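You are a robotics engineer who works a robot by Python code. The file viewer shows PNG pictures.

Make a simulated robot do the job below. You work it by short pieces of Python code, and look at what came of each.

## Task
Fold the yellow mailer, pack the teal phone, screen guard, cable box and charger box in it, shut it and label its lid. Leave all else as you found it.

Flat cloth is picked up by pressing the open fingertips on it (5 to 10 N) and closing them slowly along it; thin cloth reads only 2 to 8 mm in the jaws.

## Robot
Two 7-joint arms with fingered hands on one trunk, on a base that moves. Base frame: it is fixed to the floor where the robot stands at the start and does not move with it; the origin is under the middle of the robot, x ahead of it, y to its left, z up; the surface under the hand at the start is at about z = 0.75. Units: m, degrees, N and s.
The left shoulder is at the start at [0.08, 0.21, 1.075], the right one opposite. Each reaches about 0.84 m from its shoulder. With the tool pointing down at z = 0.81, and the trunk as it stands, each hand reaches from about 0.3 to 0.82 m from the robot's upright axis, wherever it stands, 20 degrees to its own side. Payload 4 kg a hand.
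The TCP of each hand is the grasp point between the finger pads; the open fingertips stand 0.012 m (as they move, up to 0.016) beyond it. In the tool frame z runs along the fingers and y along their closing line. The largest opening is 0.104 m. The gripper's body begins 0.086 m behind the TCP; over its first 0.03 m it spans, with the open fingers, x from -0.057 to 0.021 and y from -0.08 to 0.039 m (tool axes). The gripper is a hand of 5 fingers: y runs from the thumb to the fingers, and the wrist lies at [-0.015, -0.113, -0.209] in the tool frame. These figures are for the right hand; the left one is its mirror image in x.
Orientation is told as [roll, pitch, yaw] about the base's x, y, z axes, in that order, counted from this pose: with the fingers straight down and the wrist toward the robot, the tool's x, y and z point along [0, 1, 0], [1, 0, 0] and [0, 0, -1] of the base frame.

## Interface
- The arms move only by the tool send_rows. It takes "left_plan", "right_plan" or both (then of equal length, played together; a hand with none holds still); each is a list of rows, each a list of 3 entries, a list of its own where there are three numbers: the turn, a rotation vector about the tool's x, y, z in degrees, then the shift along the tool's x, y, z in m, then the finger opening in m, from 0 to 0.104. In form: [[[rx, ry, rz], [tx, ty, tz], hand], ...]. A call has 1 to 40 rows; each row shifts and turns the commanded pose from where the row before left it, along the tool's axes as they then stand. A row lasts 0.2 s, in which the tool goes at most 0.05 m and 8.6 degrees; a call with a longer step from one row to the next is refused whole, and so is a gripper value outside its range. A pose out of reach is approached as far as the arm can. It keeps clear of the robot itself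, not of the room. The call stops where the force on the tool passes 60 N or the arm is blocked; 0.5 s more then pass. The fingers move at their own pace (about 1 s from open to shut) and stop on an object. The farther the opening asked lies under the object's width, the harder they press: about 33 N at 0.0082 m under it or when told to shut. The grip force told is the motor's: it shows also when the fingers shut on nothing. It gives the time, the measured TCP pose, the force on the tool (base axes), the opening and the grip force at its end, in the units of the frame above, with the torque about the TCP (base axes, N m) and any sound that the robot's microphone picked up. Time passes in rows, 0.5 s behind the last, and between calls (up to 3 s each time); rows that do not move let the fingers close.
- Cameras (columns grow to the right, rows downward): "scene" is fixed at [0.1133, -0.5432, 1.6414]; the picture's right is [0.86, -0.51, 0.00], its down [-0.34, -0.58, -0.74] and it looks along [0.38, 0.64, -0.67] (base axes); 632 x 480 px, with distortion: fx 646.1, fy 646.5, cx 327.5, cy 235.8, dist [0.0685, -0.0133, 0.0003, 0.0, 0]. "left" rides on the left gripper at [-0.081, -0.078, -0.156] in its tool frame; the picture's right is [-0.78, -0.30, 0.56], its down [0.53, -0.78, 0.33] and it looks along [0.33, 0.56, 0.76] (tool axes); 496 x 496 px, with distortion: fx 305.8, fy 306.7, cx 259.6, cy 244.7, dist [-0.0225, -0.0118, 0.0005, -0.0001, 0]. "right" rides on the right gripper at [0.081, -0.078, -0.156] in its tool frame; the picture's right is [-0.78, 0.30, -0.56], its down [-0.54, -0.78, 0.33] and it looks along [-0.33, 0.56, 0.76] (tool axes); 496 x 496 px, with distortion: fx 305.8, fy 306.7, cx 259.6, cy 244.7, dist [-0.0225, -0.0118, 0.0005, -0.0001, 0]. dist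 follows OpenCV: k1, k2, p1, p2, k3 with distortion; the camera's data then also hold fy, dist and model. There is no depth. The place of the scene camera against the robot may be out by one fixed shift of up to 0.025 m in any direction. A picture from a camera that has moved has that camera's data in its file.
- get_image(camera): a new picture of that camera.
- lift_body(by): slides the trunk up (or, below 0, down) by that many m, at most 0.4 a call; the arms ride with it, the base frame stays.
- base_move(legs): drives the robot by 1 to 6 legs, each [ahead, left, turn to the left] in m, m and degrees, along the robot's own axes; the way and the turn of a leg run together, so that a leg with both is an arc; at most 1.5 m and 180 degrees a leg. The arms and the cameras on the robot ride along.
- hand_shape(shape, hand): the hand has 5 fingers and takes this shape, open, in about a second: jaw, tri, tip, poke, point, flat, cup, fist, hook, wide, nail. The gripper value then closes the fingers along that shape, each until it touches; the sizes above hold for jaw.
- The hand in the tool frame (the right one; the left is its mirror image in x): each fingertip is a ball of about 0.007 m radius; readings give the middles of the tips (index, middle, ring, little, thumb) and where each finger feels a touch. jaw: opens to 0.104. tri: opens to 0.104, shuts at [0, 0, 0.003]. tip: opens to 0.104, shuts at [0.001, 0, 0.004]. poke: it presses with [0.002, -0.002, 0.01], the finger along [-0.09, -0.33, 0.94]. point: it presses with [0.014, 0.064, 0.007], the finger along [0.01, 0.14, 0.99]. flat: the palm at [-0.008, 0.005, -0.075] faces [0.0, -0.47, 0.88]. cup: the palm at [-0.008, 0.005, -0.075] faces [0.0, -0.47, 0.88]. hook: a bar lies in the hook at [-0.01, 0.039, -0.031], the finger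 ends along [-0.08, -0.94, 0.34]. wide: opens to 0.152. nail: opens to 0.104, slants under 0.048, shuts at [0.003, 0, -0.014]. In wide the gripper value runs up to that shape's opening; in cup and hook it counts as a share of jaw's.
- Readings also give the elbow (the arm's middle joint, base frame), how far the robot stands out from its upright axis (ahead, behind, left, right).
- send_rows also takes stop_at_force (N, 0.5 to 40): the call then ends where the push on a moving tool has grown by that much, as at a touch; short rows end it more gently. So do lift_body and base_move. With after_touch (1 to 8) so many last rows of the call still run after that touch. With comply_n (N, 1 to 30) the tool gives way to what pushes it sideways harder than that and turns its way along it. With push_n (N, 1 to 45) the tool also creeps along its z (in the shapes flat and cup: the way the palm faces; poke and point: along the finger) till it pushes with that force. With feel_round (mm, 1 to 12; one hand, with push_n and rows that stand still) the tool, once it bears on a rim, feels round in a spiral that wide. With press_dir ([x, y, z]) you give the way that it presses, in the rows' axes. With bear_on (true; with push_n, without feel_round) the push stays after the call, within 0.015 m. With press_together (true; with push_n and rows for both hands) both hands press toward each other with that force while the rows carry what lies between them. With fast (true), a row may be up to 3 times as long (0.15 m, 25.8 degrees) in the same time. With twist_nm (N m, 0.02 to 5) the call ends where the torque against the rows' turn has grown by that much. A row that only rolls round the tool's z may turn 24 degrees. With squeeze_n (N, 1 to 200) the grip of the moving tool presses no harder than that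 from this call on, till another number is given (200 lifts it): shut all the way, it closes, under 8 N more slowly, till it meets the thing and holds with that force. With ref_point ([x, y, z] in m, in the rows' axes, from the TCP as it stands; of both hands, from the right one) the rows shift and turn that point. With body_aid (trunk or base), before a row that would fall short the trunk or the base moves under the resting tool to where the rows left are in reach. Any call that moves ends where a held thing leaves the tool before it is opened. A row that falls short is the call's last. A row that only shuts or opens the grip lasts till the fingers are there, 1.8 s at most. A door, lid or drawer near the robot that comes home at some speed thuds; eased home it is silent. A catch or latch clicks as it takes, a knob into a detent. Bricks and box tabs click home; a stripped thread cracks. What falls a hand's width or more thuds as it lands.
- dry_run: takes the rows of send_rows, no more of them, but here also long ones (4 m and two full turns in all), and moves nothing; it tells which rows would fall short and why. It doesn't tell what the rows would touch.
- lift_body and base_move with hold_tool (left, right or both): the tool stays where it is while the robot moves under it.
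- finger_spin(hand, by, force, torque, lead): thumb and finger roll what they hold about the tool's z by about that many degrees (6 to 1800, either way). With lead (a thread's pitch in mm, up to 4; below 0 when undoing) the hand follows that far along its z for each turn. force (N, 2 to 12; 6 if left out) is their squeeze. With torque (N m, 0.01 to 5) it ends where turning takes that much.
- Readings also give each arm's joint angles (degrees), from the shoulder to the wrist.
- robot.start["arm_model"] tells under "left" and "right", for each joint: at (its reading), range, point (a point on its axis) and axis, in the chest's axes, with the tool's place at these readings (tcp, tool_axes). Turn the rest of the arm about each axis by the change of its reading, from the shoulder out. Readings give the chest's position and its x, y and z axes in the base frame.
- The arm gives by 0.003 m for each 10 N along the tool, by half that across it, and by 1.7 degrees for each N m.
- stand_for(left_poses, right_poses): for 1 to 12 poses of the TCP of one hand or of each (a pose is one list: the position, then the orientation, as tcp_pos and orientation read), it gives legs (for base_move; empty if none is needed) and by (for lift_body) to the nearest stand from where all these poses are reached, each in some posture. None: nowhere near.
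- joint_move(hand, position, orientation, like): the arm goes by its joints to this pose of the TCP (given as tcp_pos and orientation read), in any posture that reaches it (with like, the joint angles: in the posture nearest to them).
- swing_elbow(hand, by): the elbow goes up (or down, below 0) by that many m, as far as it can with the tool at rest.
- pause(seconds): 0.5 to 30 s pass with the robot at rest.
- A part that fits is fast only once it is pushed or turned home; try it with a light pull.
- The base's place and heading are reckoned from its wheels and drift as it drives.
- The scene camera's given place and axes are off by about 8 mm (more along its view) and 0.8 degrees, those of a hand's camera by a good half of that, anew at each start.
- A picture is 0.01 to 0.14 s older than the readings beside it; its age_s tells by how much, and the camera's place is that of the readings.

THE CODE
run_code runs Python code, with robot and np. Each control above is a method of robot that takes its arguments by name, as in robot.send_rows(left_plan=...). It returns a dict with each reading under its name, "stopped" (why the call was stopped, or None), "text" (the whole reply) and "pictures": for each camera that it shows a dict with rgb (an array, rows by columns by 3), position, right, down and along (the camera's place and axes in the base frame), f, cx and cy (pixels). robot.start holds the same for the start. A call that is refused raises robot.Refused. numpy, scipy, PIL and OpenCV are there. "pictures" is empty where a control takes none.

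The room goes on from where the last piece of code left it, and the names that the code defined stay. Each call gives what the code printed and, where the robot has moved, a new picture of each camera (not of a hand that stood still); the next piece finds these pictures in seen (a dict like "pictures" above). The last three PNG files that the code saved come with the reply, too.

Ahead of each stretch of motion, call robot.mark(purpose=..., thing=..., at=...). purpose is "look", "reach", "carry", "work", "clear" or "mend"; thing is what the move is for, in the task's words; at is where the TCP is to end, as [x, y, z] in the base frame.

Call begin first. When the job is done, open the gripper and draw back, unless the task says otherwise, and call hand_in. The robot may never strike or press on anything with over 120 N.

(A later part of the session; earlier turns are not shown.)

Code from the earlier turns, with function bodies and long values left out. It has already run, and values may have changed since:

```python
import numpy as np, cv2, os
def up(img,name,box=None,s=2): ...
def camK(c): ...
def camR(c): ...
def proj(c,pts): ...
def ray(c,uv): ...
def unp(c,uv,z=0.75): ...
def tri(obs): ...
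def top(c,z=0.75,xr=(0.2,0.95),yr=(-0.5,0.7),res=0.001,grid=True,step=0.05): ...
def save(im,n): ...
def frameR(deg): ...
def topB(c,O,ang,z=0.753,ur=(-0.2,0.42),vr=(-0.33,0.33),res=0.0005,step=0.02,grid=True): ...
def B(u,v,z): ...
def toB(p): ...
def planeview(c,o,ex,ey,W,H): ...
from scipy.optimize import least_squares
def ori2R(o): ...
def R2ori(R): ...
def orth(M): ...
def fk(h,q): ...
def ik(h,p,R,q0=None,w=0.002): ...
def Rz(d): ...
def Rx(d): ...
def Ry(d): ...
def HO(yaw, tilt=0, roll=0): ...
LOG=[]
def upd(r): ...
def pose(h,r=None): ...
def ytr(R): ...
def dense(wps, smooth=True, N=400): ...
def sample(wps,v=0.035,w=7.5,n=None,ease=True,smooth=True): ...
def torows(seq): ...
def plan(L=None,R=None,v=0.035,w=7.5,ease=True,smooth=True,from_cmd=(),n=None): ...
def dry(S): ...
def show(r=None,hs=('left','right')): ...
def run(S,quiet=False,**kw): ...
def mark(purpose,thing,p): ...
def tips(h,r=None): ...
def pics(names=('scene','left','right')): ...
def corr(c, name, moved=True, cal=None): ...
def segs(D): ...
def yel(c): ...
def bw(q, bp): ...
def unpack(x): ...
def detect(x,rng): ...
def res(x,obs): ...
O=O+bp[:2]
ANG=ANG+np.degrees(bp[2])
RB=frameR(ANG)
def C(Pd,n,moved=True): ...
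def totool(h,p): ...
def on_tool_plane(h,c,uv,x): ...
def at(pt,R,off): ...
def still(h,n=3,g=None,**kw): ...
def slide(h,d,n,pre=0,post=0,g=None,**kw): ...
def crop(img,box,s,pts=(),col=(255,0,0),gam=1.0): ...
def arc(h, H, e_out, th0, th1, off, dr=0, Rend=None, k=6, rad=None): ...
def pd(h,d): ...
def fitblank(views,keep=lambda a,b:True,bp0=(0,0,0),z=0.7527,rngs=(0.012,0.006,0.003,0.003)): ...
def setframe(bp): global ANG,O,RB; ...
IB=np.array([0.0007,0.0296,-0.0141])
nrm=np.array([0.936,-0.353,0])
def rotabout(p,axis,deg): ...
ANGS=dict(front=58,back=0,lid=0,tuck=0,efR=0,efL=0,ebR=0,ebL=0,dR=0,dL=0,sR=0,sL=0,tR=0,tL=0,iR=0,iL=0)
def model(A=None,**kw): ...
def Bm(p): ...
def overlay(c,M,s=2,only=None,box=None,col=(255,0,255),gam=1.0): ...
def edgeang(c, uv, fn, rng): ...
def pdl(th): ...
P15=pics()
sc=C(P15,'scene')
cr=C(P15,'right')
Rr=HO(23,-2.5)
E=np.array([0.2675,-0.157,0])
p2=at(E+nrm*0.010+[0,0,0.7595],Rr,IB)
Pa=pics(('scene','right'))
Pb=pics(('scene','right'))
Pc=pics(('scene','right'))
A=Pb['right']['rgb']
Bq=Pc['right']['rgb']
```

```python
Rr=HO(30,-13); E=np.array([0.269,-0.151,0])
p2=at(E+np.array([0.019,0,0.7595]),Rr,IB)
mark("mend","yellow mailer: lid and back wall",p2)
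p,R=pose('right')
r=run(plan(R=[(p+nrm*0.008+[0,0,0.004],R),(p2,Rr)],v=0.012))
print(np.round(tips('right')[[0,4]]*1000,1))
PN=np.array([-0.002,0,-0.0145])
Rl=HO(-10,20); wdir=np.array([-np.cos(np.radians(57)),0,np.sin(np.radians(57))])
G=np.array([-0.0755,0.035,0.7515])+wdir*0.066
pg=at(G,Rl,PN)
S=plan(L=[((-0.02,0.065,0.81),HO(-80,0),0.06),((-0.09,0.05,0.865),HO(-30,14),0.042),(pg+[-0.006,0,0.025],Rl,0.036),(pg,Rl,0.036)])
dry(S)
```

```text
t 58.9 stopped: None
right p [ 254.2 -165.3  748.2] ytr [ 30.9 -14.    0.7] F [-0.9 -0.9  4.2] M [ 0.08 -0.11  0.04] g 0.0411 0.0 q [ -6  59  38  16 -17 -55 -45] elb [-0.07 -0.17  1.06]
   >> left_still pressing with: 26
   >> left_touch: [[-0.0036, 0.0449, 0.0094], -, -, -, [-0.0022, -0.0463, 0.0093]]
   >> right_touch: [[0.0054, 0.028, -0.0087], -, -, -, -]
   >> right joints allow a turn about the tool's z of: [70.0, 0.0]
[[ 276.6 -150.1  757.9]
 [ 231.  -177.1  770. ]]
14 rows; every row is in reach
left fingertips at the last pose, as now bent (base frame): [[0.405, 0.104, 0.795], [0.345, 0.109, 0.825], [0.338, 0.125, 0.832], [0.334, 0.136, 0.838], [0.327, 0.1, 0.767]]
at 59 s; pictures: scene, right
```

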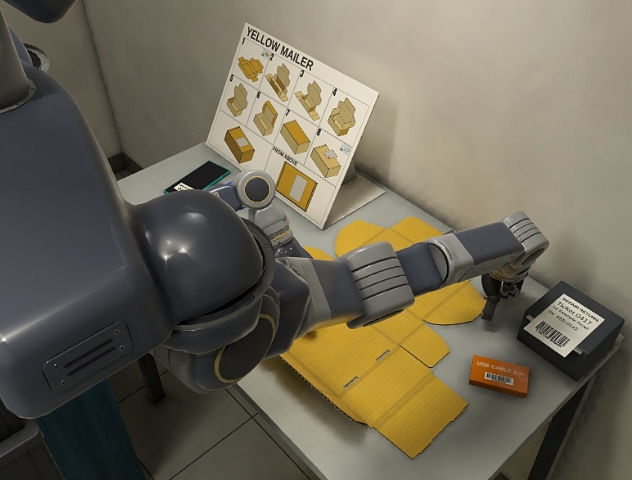

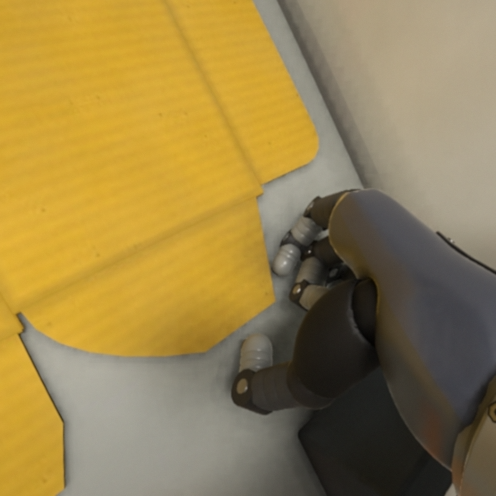

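```python
mark("reach","yellow mailer: front wall as a handle",pg)
p,R=pose('right')
S=plan(L=[((-0.02,0.065,0.82),HO(-80,0),0.06),((-0.09,0.05,0.87),HO(-30,14),0.042),(pg+[-0.008,0,0.04],Rl,0.036)],R=[(p+[0.004,0,0.004],R),(p+[0.010,0,0.0045],R)])
r=run(S)
print(np.round(tips('right')[[0,4]]*1000,1));print(np.round(tips('left')[[0,4]]*1000,1))
P16=pics()
cl=C(P16,'left'); save(overlay(cl,model()),'l.png')
```

```text
t 64.0 stopped: None
left p [-114.3   35.   823.8] ytr [-10.1  19.7  -0.3] F [-0.  -0.5 -0.1] M [-0.03 -0.03  0.02] g 0.0357 0.0 q [  6 -50 -37 117 -70 -26  50] elb [-0.54  0.22  1.04]
right p [ 264.9 -163.1  750.3] ytr [ 31.  -13.8   0.7] F [-1.4 -0.4  4.1] M [ 0.07 -0.08  0.  ] g 0.0456 0.0 q [ -4  63  37   8 -18 -51 -44] elb [-0.06 -0.18  1.07]
   >> right_touch: [[0.0041, 0.0357, -0.0082], -, -, -, -]
   >> left joints allow a turn about the tool's z of: [140.0, -10.0]
   >> right joints allow a turn about the tool's z of: [60.0, 0.0]
[[ 292.1 -146.   756.5]
 [ 241.6 -175.   772. ]]
[[ -95.7   29.9  845.7]
 [-142.9   38.9  829.2]]
at 64 s; pictures: scene, right, left, l.png
```

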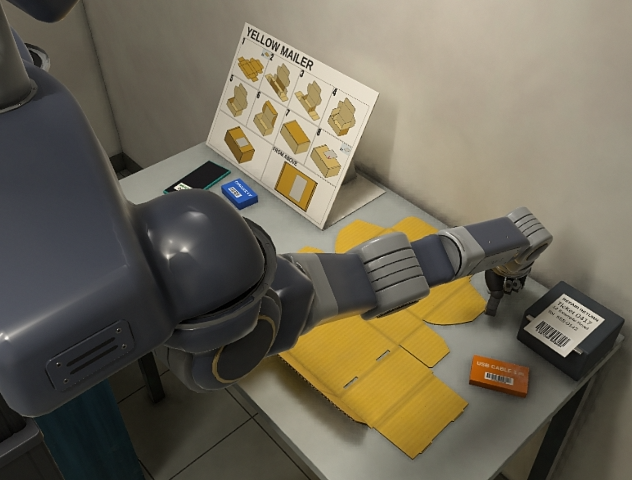

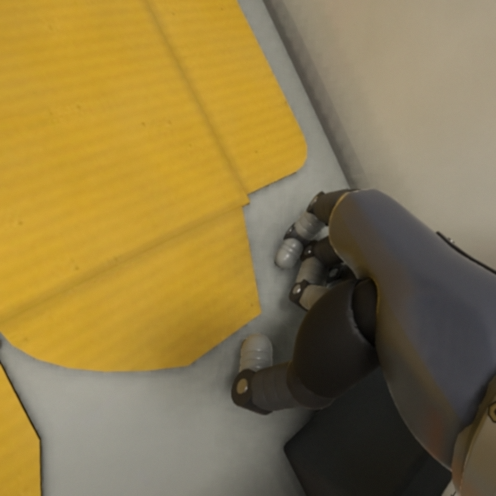

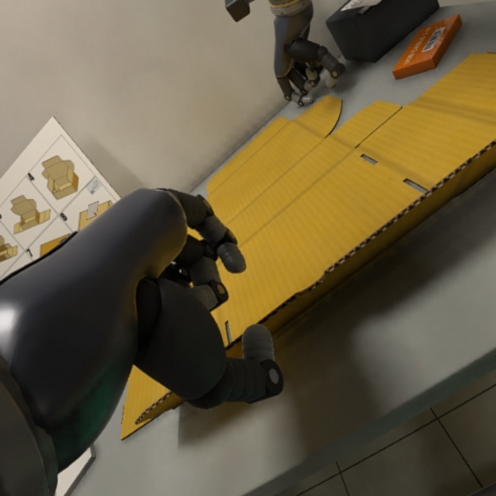

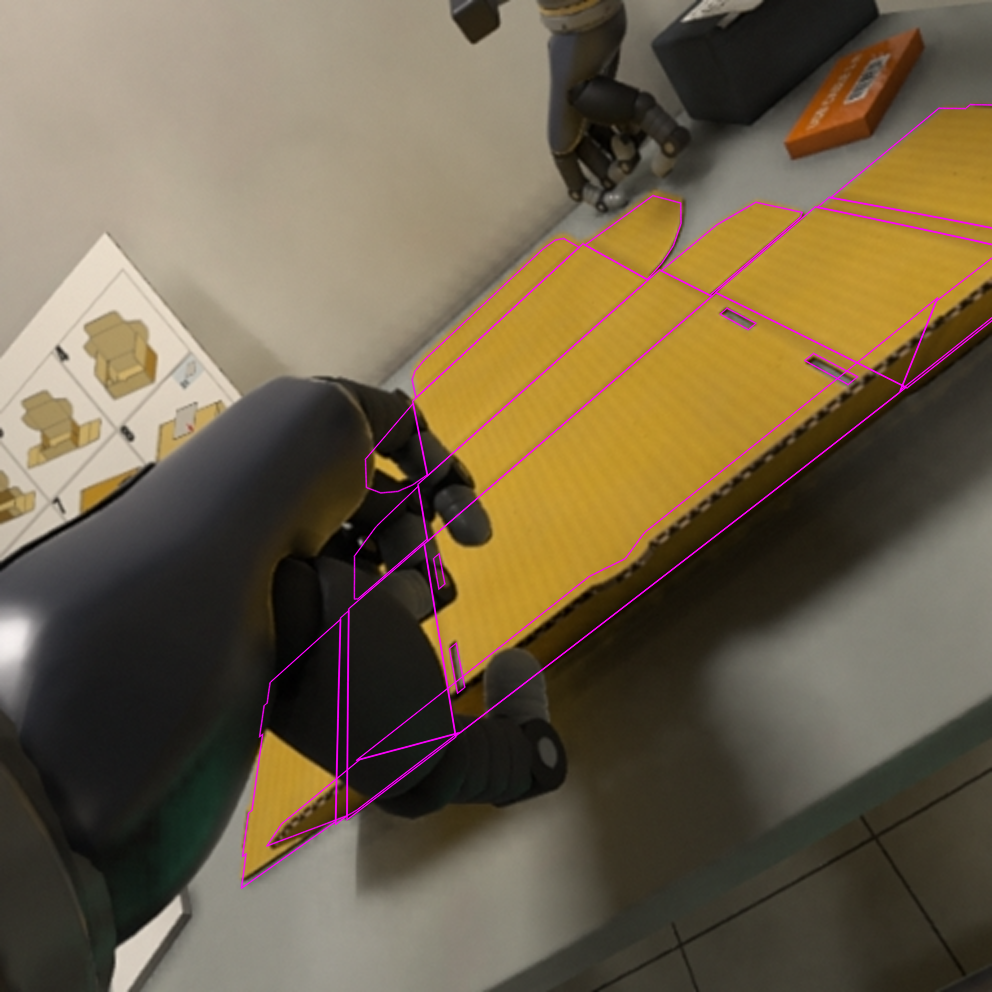

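```python
e=edgeang(cl,(350,253),lambda a:model(front=a)['front'][5:7],(30,100)); print(e); ANGS['front']=fa=e[1]
wdir=np.array([-np.cos(np.radians(fa)),0,np.sin(np.radians(fa))])
G=np.array([-0.0755,0.035,0.7515])+wdir*0.0655
Rl=HO(-8,22); pg=at(G,Rl,PN)
p,R=pose('right')
mark("reach","yellow mailer: front wall as a handle",pg)
r=run(plan(L=[(pg+wdir*0.016,Rl,0.03),(pg,Rl,0.024)],R=[(p+[-0.001,0,0.002],R),(p+[-0.002,0,0.004],R)],v=0.012))
r=still('left',1,g=0.0,squeeze_n=8)
print(np.round(tips('left')[[0,4]]*1000,1))
```

```text
(np.float64(0.5552093857342215), np.float64(54.0))
t 66.3 stopped: None
left p [-108.7   38.6  791.4] ytr [-7.9 21.9  0.2] F [-0.4  1.   0. ] M [0.   0.   0.02] g 0.0242 0.0 q [ 10 -49 -35 108 -89 -21  71] elb [-0.54  0.21  1.04]
right p [ 261.4 -162.8  754.7] ytr [ 31.  -13.8   0.5] F [ 0.5 -0.6  0.2] M [-0.01  0.   -0.02] g 0.0474 0.1 q [ -6  60  38  15 -17 -55 -45] elb [-0.07 -0.17  1.06]
   >> left joints allow a turn about the tool's z of: [160.0, -10.0]
   >> right joints allow a turn about the tool's z of: [70.0, 0.0]
t 68.2 stopped: None
left p [-108.2   38.   790.3] ytr [-7.7 22.1  0.1] F [0.5 1.  1.3] M [-0.1  -0.06  0.02] g 0.0013 7.9 q [  9 -49 -35 108 -90 -21  72] elb [-0.54  0.21  1.04]
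   >> left_mean force: [0.16, 0.01, 0.18]
   >> left_touch: [[-0.007, 0.001, -0.007], -, -, -, [-0.0014, -0.0057, -0.0173]]
   >> right_mean force: [0.0, -0.12, 0.16]
   >> left joints allow a turn about the tool's z of: [160.0, -10.0]
[[-109.5   34.1  804.8]
 [-125.1   37.3  800.6]]
at 68 s; pictures: scene, right, left
```

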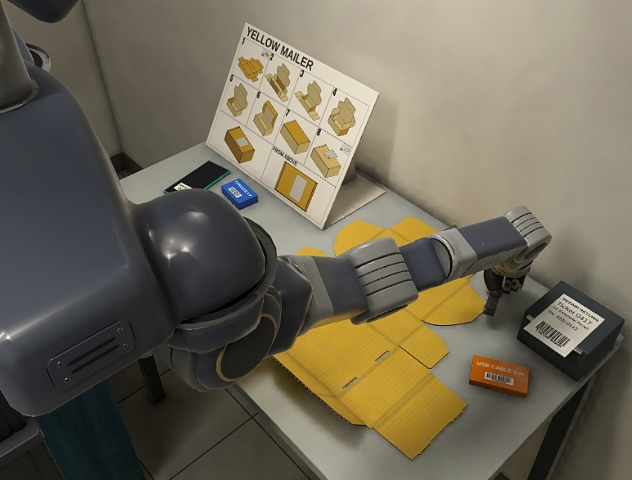

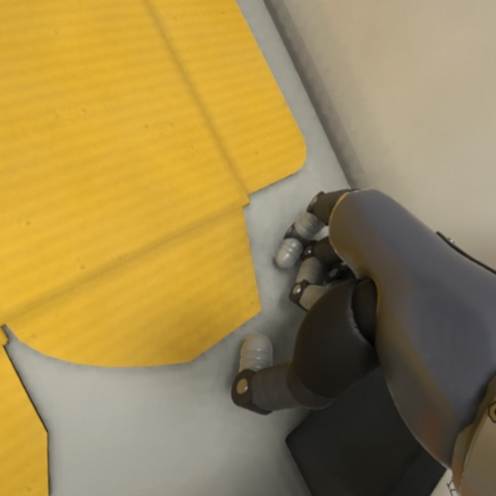

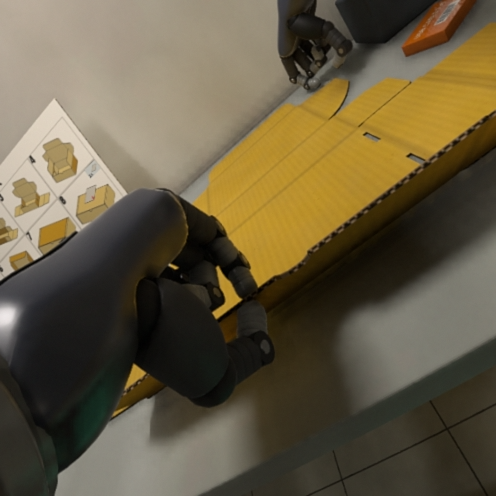

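```python
wp=arc('left',(0.361,0,0.751),(-1,0,0),None,23.5,PN,Rend=HO(-8,12))
mark("work","yellow mailer: tip the blank",wp[-1][0])
p,R=pose('right')
r=run(plan(L=wp,R=[(p+[0,-0.005,-0.001],R)],v=0.022))
print(np.round(tips('right')[[0,4]]*1000,1))
P17=pics()
up(P17['scene']['rgb'],'s.png',(300,170,560,450),s=4)
```

```text
arc from r=477.8 th=6.3
t 70.4 stopped: None
left p [-72.   37.5 928.2] ytr [-8.2 11.7  0. ] F [0.4 0.3 0.1] M [-0.02  0.01  0.03] g 0.0 8.3 q [ 25 -35 -66 132 -47 -65  16] elb [-0.48  0.17  0.98]
right p [ 262.8 -167.2  752.5] ytr [ 31.  -13.8   0.5] F [0.8 0.3 0. ] M [-0.   -0.01  0.04] g 0.0474 0.1 q [ -5  61  38  14 -17 -54 -45] elb [-0.07 -0.17  1.06]
   >> left_touch: [[-0.0034, -0.0004, -0.0107], -, -, -, [-0.002, -0.0037, -0.013]]
   >> left joints allow a turn about the tool's z of: [290.0, 0.0]
   >> right joints allow a turn about the tool's z of: [70.0, 0.0]
[[ 289.7 -149.7  758.2]
 [ 239.5 -179.   774.2]]
at 70 s; pictures: scene, right, left, s.png
```

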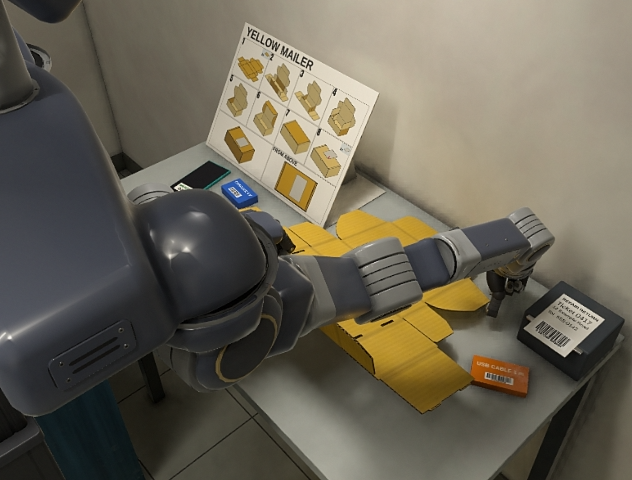

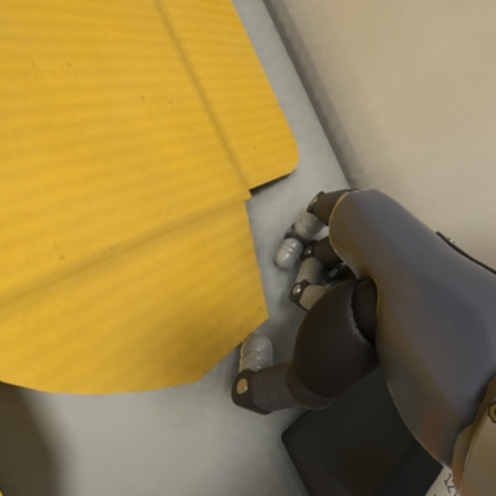

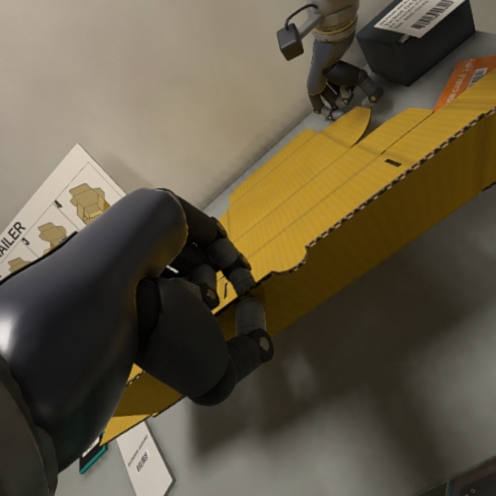

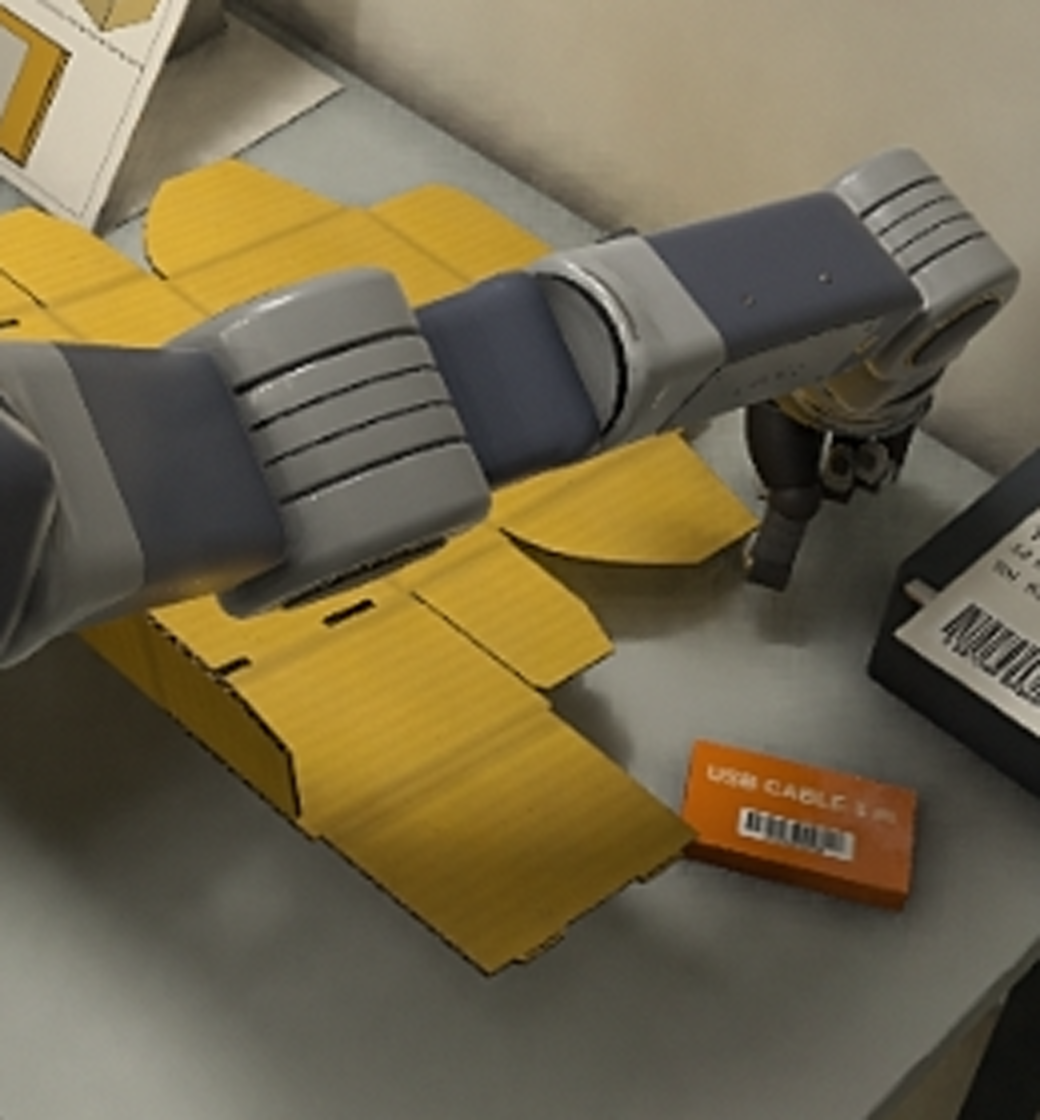

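```python
sc,cl,cr=[C(P17,n) for n in ('scene','left','right')]
def T3(*obs):
    p,e=tri(obs); print(np.round(toB(p)*1000,1),[x.tolist() for x in e]); return toB(p)
c1=T3((sc,(488.9,300.4)),(cr,(267.5,317.5)))
c2=T3((sc,(469.6,277.8)),(cr,(245,201)))
c3=T3((sc,(475,310.4)),(cr,(198,381)))
save(np.hstack([crop(cr['rgb'],(180,180,330,400),5),crop(cl['rgb'],(290,60,400,170),10)]),'a.png')
```

```text
[ 252.8 -173.4  774.4] [[0.3, -0.2], [-1.3, 0.0]]
[ 281.9 -110.2  764.4] [[-0.3, 0.1], [1.0, 0.1]]
[ 204.2 -174.3  786.1] [[-0.4, 0.1], [1.6, 0.2]]
at 70 s; pictures: a.png
```

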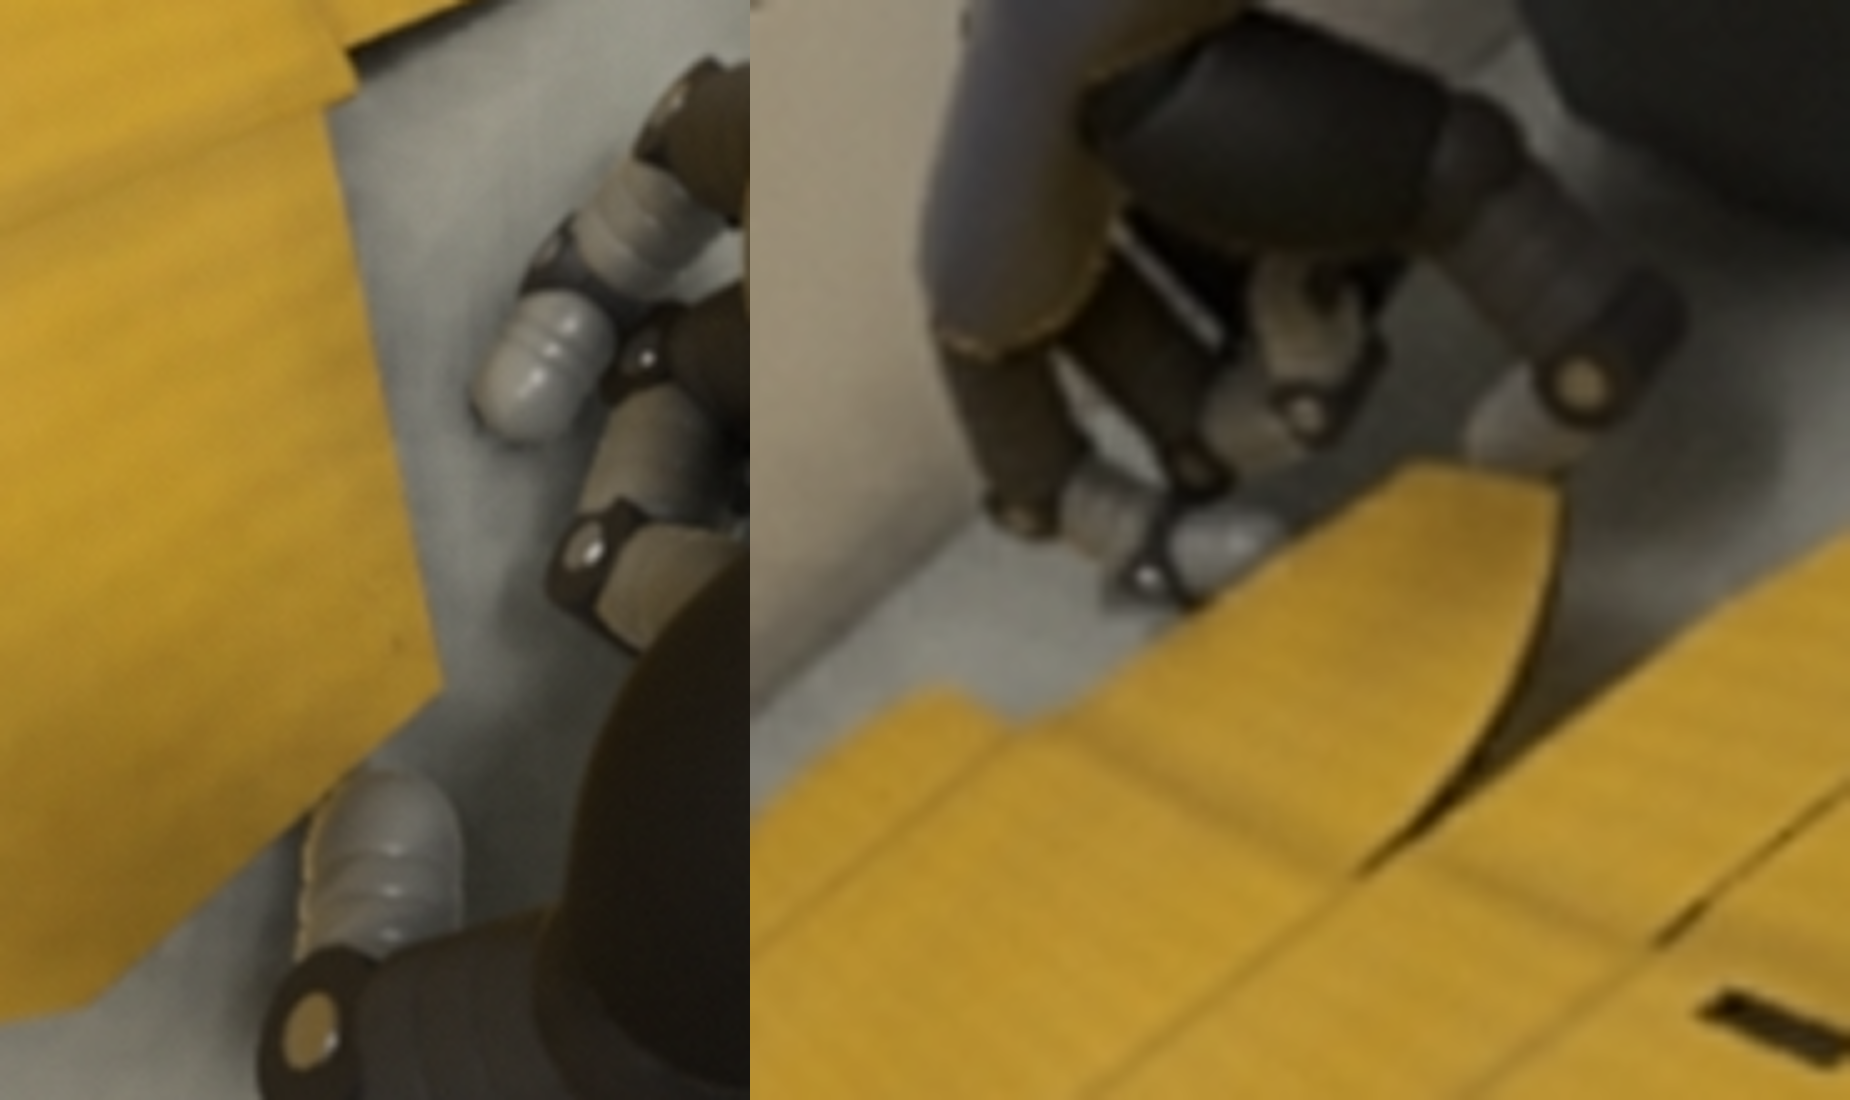

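```python
Rr=HO(33,-13)
p2=at((0.256,-0.156,0.7588),Rr,IB)
mark("reach","yellow mailer: lid and back wall",p2)
r=run(plan(R=[(p2,Rr)],v=0.012))
print(np.round(tips('right')[[0,4]]*1000,1))
wp=arc('left',(0.361,0,0.751),(-1,0,0),None,6.4,PN,Rend=HO(-8,22))
mark("work","yellow mailer: set the blank down",wp[-1][0])
r=run(plan(L=wp,v=0.022))
show(hs=('right',))
P18=pics()
save(np.hstack([crop(P18['right']['rgb'],(180,180,330,400),5),crop(P18['left']['rgb'],(270,40,380,150),10)]),'a.png')
```

```text
t 71.7 stopped: None
right p [ 228.6 -175.3  754.6] ytr [ 32.8 -13.    0. ] F [-0.5  0.2 -0.1] M [-0.02 -0.03 -0.01] g 0.0474 0.1 q [-12  50  40  36 -12 -64 -52] elb [-0.11 -0.15  1.02]
   >> left_touch: [[-0.0037, -0.0006, -0.0114], -, -, -, [-0.0007, -0.0041, -0.0135]]
   >> right joints allow a turn about the tool's z of: [90.0, -20.0]
[[ 254.8 -156.9  760.8]
 [ 205.3 -187.9  775.9]]
arc from r=476.2 th=23.7
t 73.8 stopped: None
left p [-110.1   37.6  792.8] ytr [-8.2 22.3 -0.1] F [-3.4  2.   7. ] M [-0.03 -0.08  0.01] g 0.0019 7.7 q [ 14 -52 -35 109 -93 -16  72] elb [-0.55  0.19  1.05]
   >> left_touch: [[-0.0057, -0.0002, -0.0089], -, -, -, [-0.0028, -0.0054, -0.0167]]
   >> right_touch: [[0.0028, 0.03, -0.0213], -, -, -, -]
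   >> left joints allow a turn about the tool's z of: [0.0, 0.0]
t 73.8 stopped: None
right p [ 228.3 -174.8  753.1] ytr [ 32.8 -13.1   0.1] F [ 0.6 -1.5 -0.5] M [-0.06  0.01 -0.02] g 0.0456 0.0 q [-12  51  40  35 -12 -64 -52] elb [-0.11 -0.14  1.02]
   >> left_touch: [[-0.0057, -0.0002, -0.0089], -, -, -, [-0.0028, -0.0054, -0.0167]]
   >> right_touch: [[0.0028, 0.03, -0.0213], -, -, -, -]
   >> left joints allow a turn about the tool's z of: [0.0, 0.0]
at 74 s; pictures: scene, right, left, a.png
```

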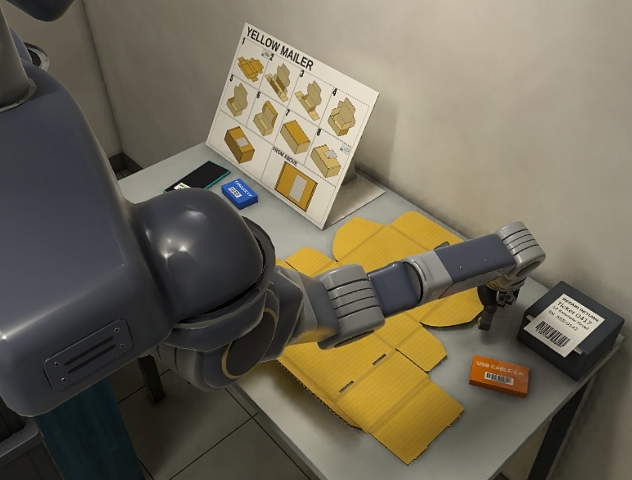

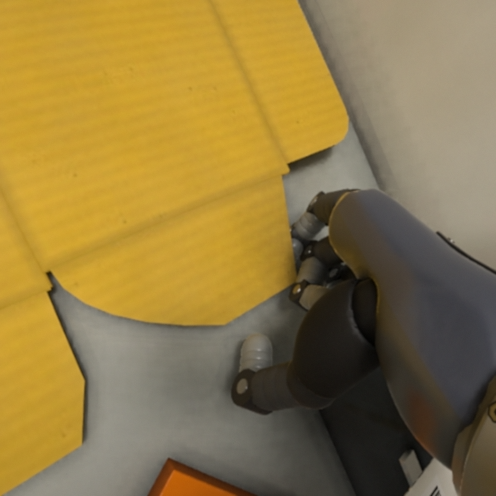

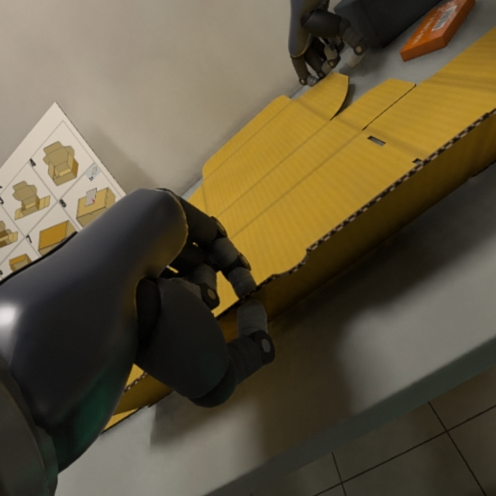

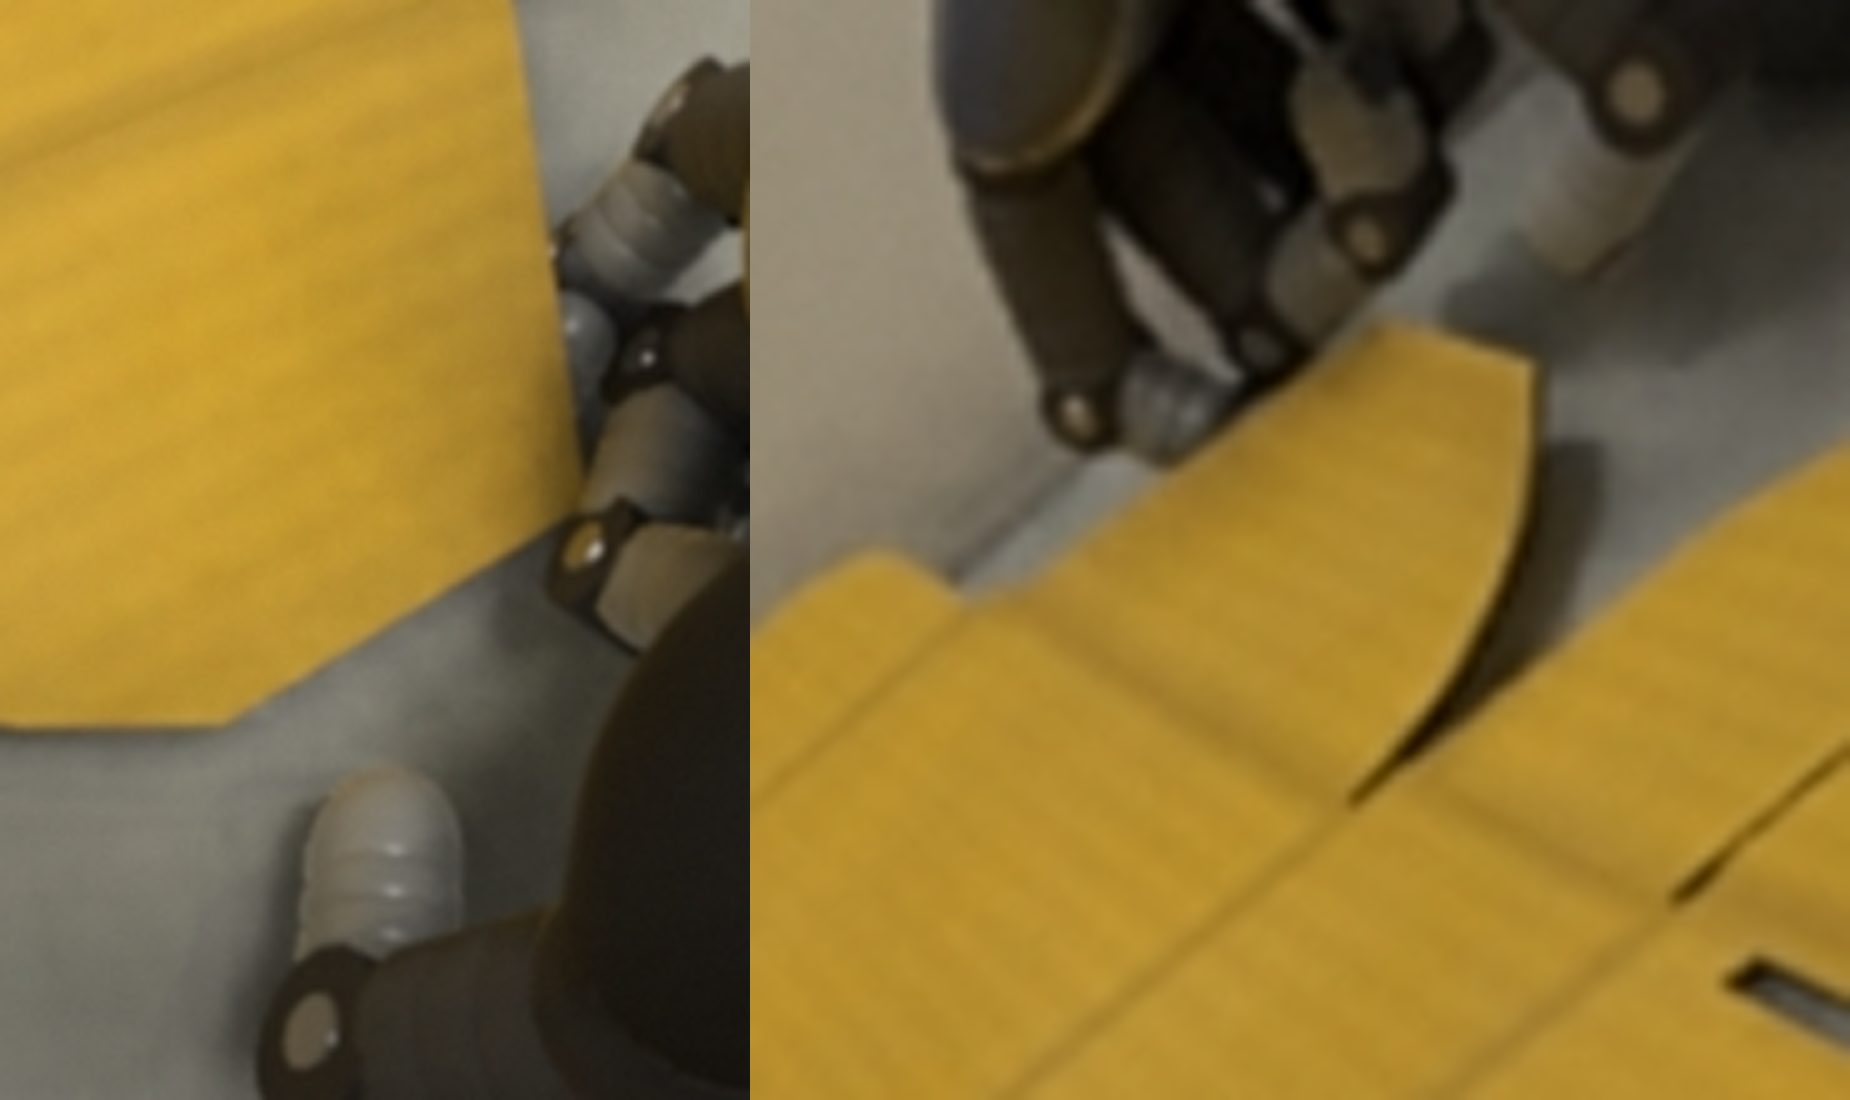

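```python
p,R=pose('left')
mark("reach","yellow mailer: hold the base",(-0.012,0.045,0.763))
r=still('left',1,g=0.03)
S=plan(L=[(p+[-0.010,0,0.022],R,0.034),((-0.085,0.04,0.835),HO(-14,14),0.055),((-0.025,0.045,0.815),HO(-27,2),0.07),((-0.012,0.045,0.773),HO(-30,0),0.07)],v=0.028)
r=run(S)
r=still('left',5,push_n=16,bear_on=True)
P19=pics()
sc,cl,cr=[C(P19,n) for n in ('scene','left','right')]
bpn=fitblank([sc,cl],keep=lambda a,b:-0.08<a[0]<0.075 and -0.08<b[0]<0.075)
save(overlay(cr,model(back=4.5)),'r.png')
```

```text
t 76.6 stopped: None
left p [-110.1   37.1  794.1] ytr [-8.2 22.3 -0.1] F [-0.6 -0.6  0.2] M [ 0.01  0.01 -0.01] g 0.0296 0.2 q [ 14 -52 -35 109 -93 -16  71] elb [-0.55  0.19  1.05]
   >> left_mean force: [0.03, 0.07, 0.49]
   >> right_mean force: [0.2, -0.22, -0.52]
   >> right_touch: [[0.0017, 0.0296, -0.0209], -, -, -, -]
   >> left joints allow a turn about the tool's z of: [0.0, 0.0]
t 78.8 stopped: None
left p [ -9.7  48.  767.9] ytr [-29.9  -0.2   0.1] F [-0.3 -0.2  0.1] M [0.02 0.01 0.01] g 0.0699 0.1 q [  1 -10 -23 104   0 -58  -7] elb [-0.38  0.23  0.93]
   >> right_touch: [[0.0017, 0.0297, -0.0206], -, -, -, -]
   >> left joints allow a turn about the tool's z of: [210.0, -100.0]
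t 80.3 stopped: None
left p [ -9.   46.5 764.2] ytr [-29.8  -0.    0. ] F [-2.8  0.6 17.6] M [0.02 0.12 0.07] g 0.0704 0.2 q [  1 -10 -23 103   0 -57  -7] elb [-0.37  0.23  0.93]
   >> left_mean force: [-1.72, -0.09, 13.09]
   >> left_still pressing with: 16
   >> left_touch: [[-0.0033, 0.0439, 0.0093], -, -, -, [-0.0018, -0.0493, 0.0096]]
   >> right_mean force: [0.34, 0.15, -0.36]
   >> right_touch: [[0.002, 0.0308, -0.0192], -, -, -, -]
   >> left joints allow a turn about the tool's z of: [210.0, -100.0]
n 2 med 0.0 shift(u,v) mm [301.5 -21.1] turn -2.41
at 80 s; pictures: scene, left, r.png
```

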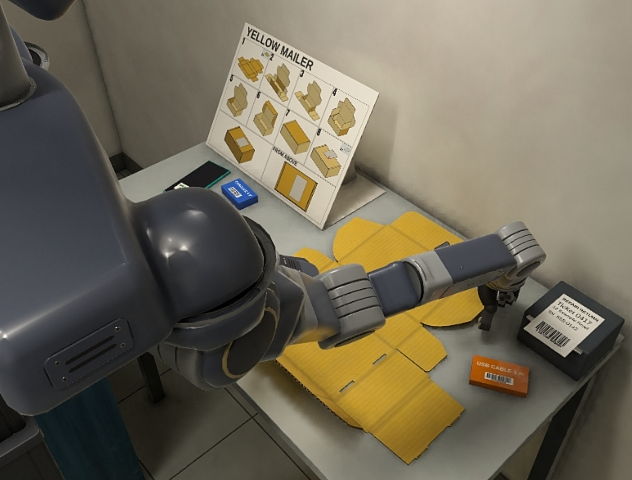

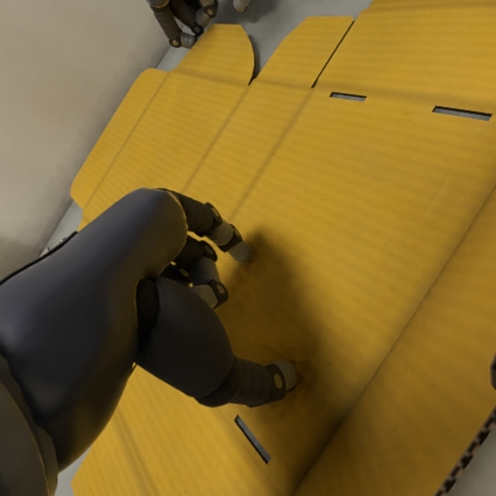

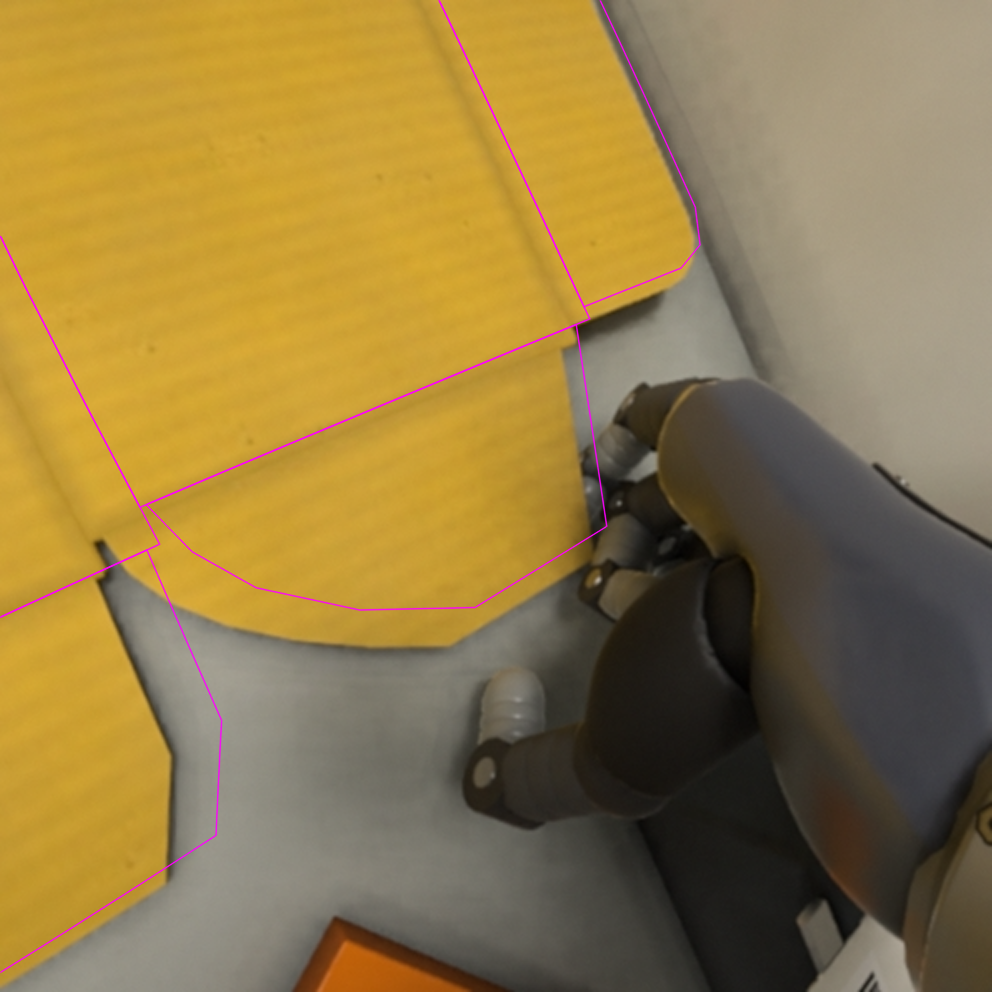

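```python
def initpose(obs):
    def rs(xx): return np.concatenate([proj(c,bw([q],np.r_[xx,0.7527]))[0]-uv for c,q,uv in obs])
    s=least_squares(rs,[0,0,0],x_scale=0.01); print('init',np.round(s.x[:2]@RB[:2,:2]*1000,1),np.degrees(s.x[2]).round(2),np.round(s.fun,1)); return s.x
b0=initpose([(sc,(-0.069,-0.268),(407.5,463)),(sc,(0.069,-0.268),(465,409)),(cl,(-0.0535,-0.108),(490,121)),(cl,(0.024,-0.108),(364,101))])
side=lambda a,b:-0.08<a[0]<0.075 and -0.08<b[0]<0.075
bpn=fitblank([sc,cl],keep=side,bp0=b0,rngs=(0.004,0.003,0.003))
setframe(bpn)
save(overlay(cr,model(back=3.5)),'r.png');save(overlay(cl,model(back=3.5)),'l.png')
print(np.round(tips('right')[[0,4]]*1000,1),ytr(pose('right')[1]))
```

```text
init [-12.6  -1.2] -0.89 [-0.1  1.9 -0.3 -0.6 -1.  -0.8  1.1  1.3]
n 54 med 0.2 shift(u,v) mm [-9.9 -1.5] turn -1.3
frame [0.46812146 0.08818681] 12.973983867096633
[[ 270.1 -150.2  760.2]
 [ 220.4 -182.7  775. ]] [ 34.1 -13.1   0. ]
at 80 s; pictures: r.png, l.png
```

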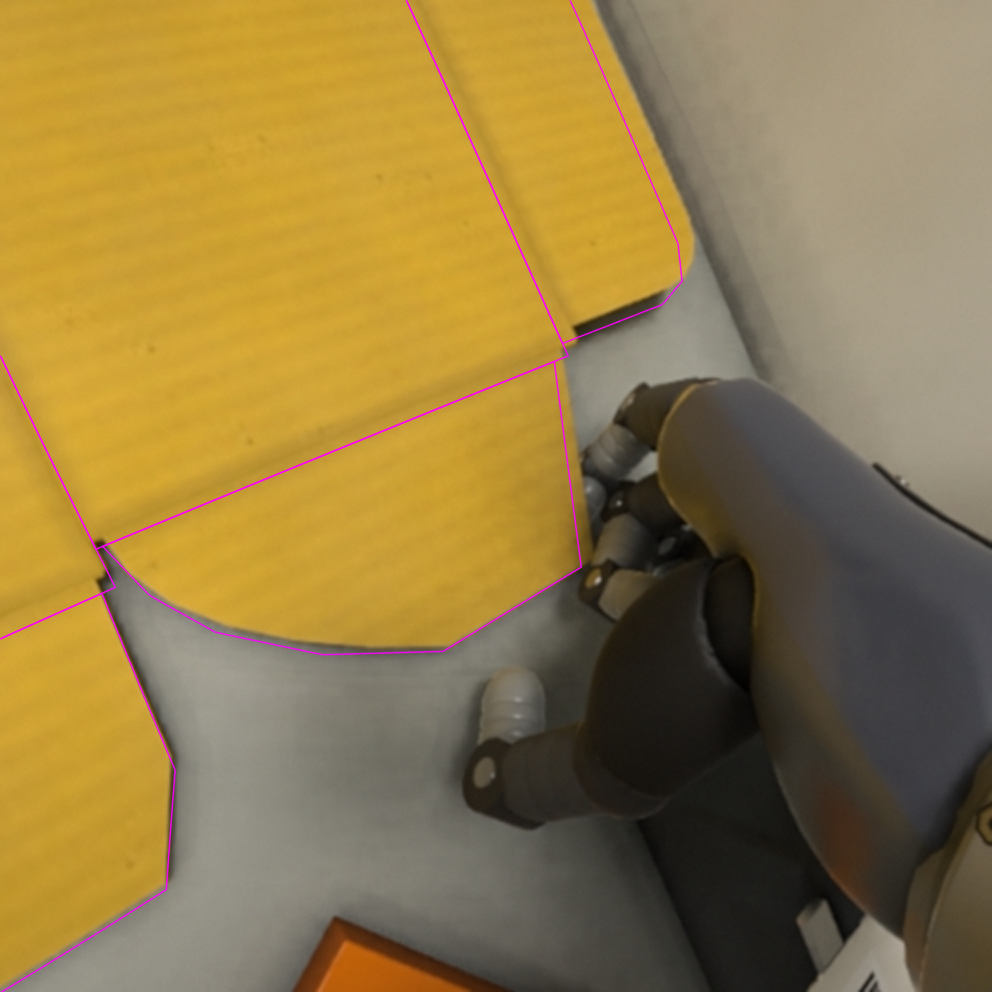

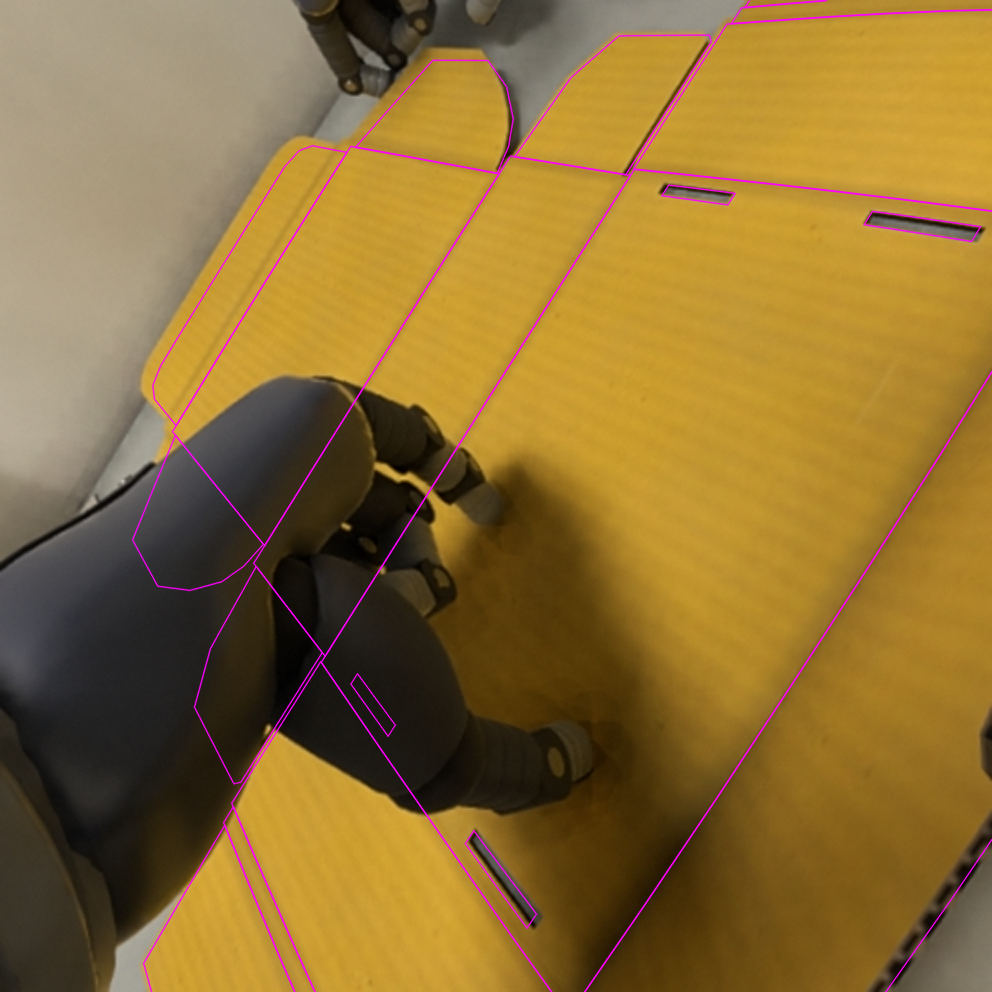

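```python
HB=np.array([0.0745,0,0.752])
def arcpts(H,e,off,items):
    # items: (theta, radius, lateral point coordinate vector, R, g)
    out=[]
    for it in items:
        th,rr,lat,R=it[:4]; t=np.radians(th)
        q=np.array(H)+np.array(lat)+rr*(np.cos(t)*np.array(e,float)+np.sin(t)*np.array([0,0,1.]))
        out.append((q-R@off,R)+tuple(it[4:]))
    return out
lat=(0,-0.149,0)
wp=arcpts(HB,(1,0,0),IB,[(2.8,0.190,lat,HO(33.5,-13)),(6,0.187,lat,HO(33,-13)),(15,0.186,lat,HO(32,-12)),(30,0.186,lat,HO(31,-10)),(45,0.186,lat,HO(30,-8)),(60,0.186,lat,HO(29,-6)),(74,0.186,lat,HO(28,-4))])
mark("work","yellow mailer: lid and back wall",wp[-1][0])
r=run(plan(R=wp[:2],v=0.006,ease=False))
r=run(plan(R=wp[2:],v=0.02))
P20=pics()
sc,cl,cr=[C(P20,n) for n in ('scene','left','right')]
save(overlay(sc,model(back=76),s=3,box=(230,100,560,480)),'s.png')
```

```text
t 81.4 stopped: None
right p [ 233.8 -167.3  765.6] ytr [ 32.9 -13.1  -0.2] F [ 4.8 -2.  -0.1] M [-0.03  0.1  -0.15] g 0.0473 0.0 q [-14  48  41  42 -11 -67 -50] elb [-0.1  -0.14  1.01]
   >> left_still pressing with: 16
   >> left_touch: [[-0.0025, 0.0451, 0.0106], -, -, -, [-0.002, -0.0465, 0.0098]]
   >> right_touch: [[0.005, 0.0432, -0.0251], [-0.0088, 0.0247, -0.0234], -, -, -]
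   >> right joints allow a turn about the tool's z of: [90.0, -30.0]
t 84.3 stopped: None
right p [  97.6 -164.2  916.9] ytr [28.2 -3.9  0.2] F [ 1.4 -0.5 -0.5] M [ 0.01  0.02 -0.02] g 0.0465 0.1 q [ -34   30   47  104    1 -100  -43] elb [-0.2  -0.11  0.96]
   >> left_still pressing with: 16
   >> left_touch: [[-0.0029, 0.0461, 0.0102], -, -, -, [-0.0018, -0.0488, 0.0103]]
   >> right_touch: [[0.0043, 0.0257, -0.0147], -, -, -, -]
   >> right joints allow a turn about the tool's z of: [210.0, -30.0]
at 84 s; pictures: scene, right, s.png
```

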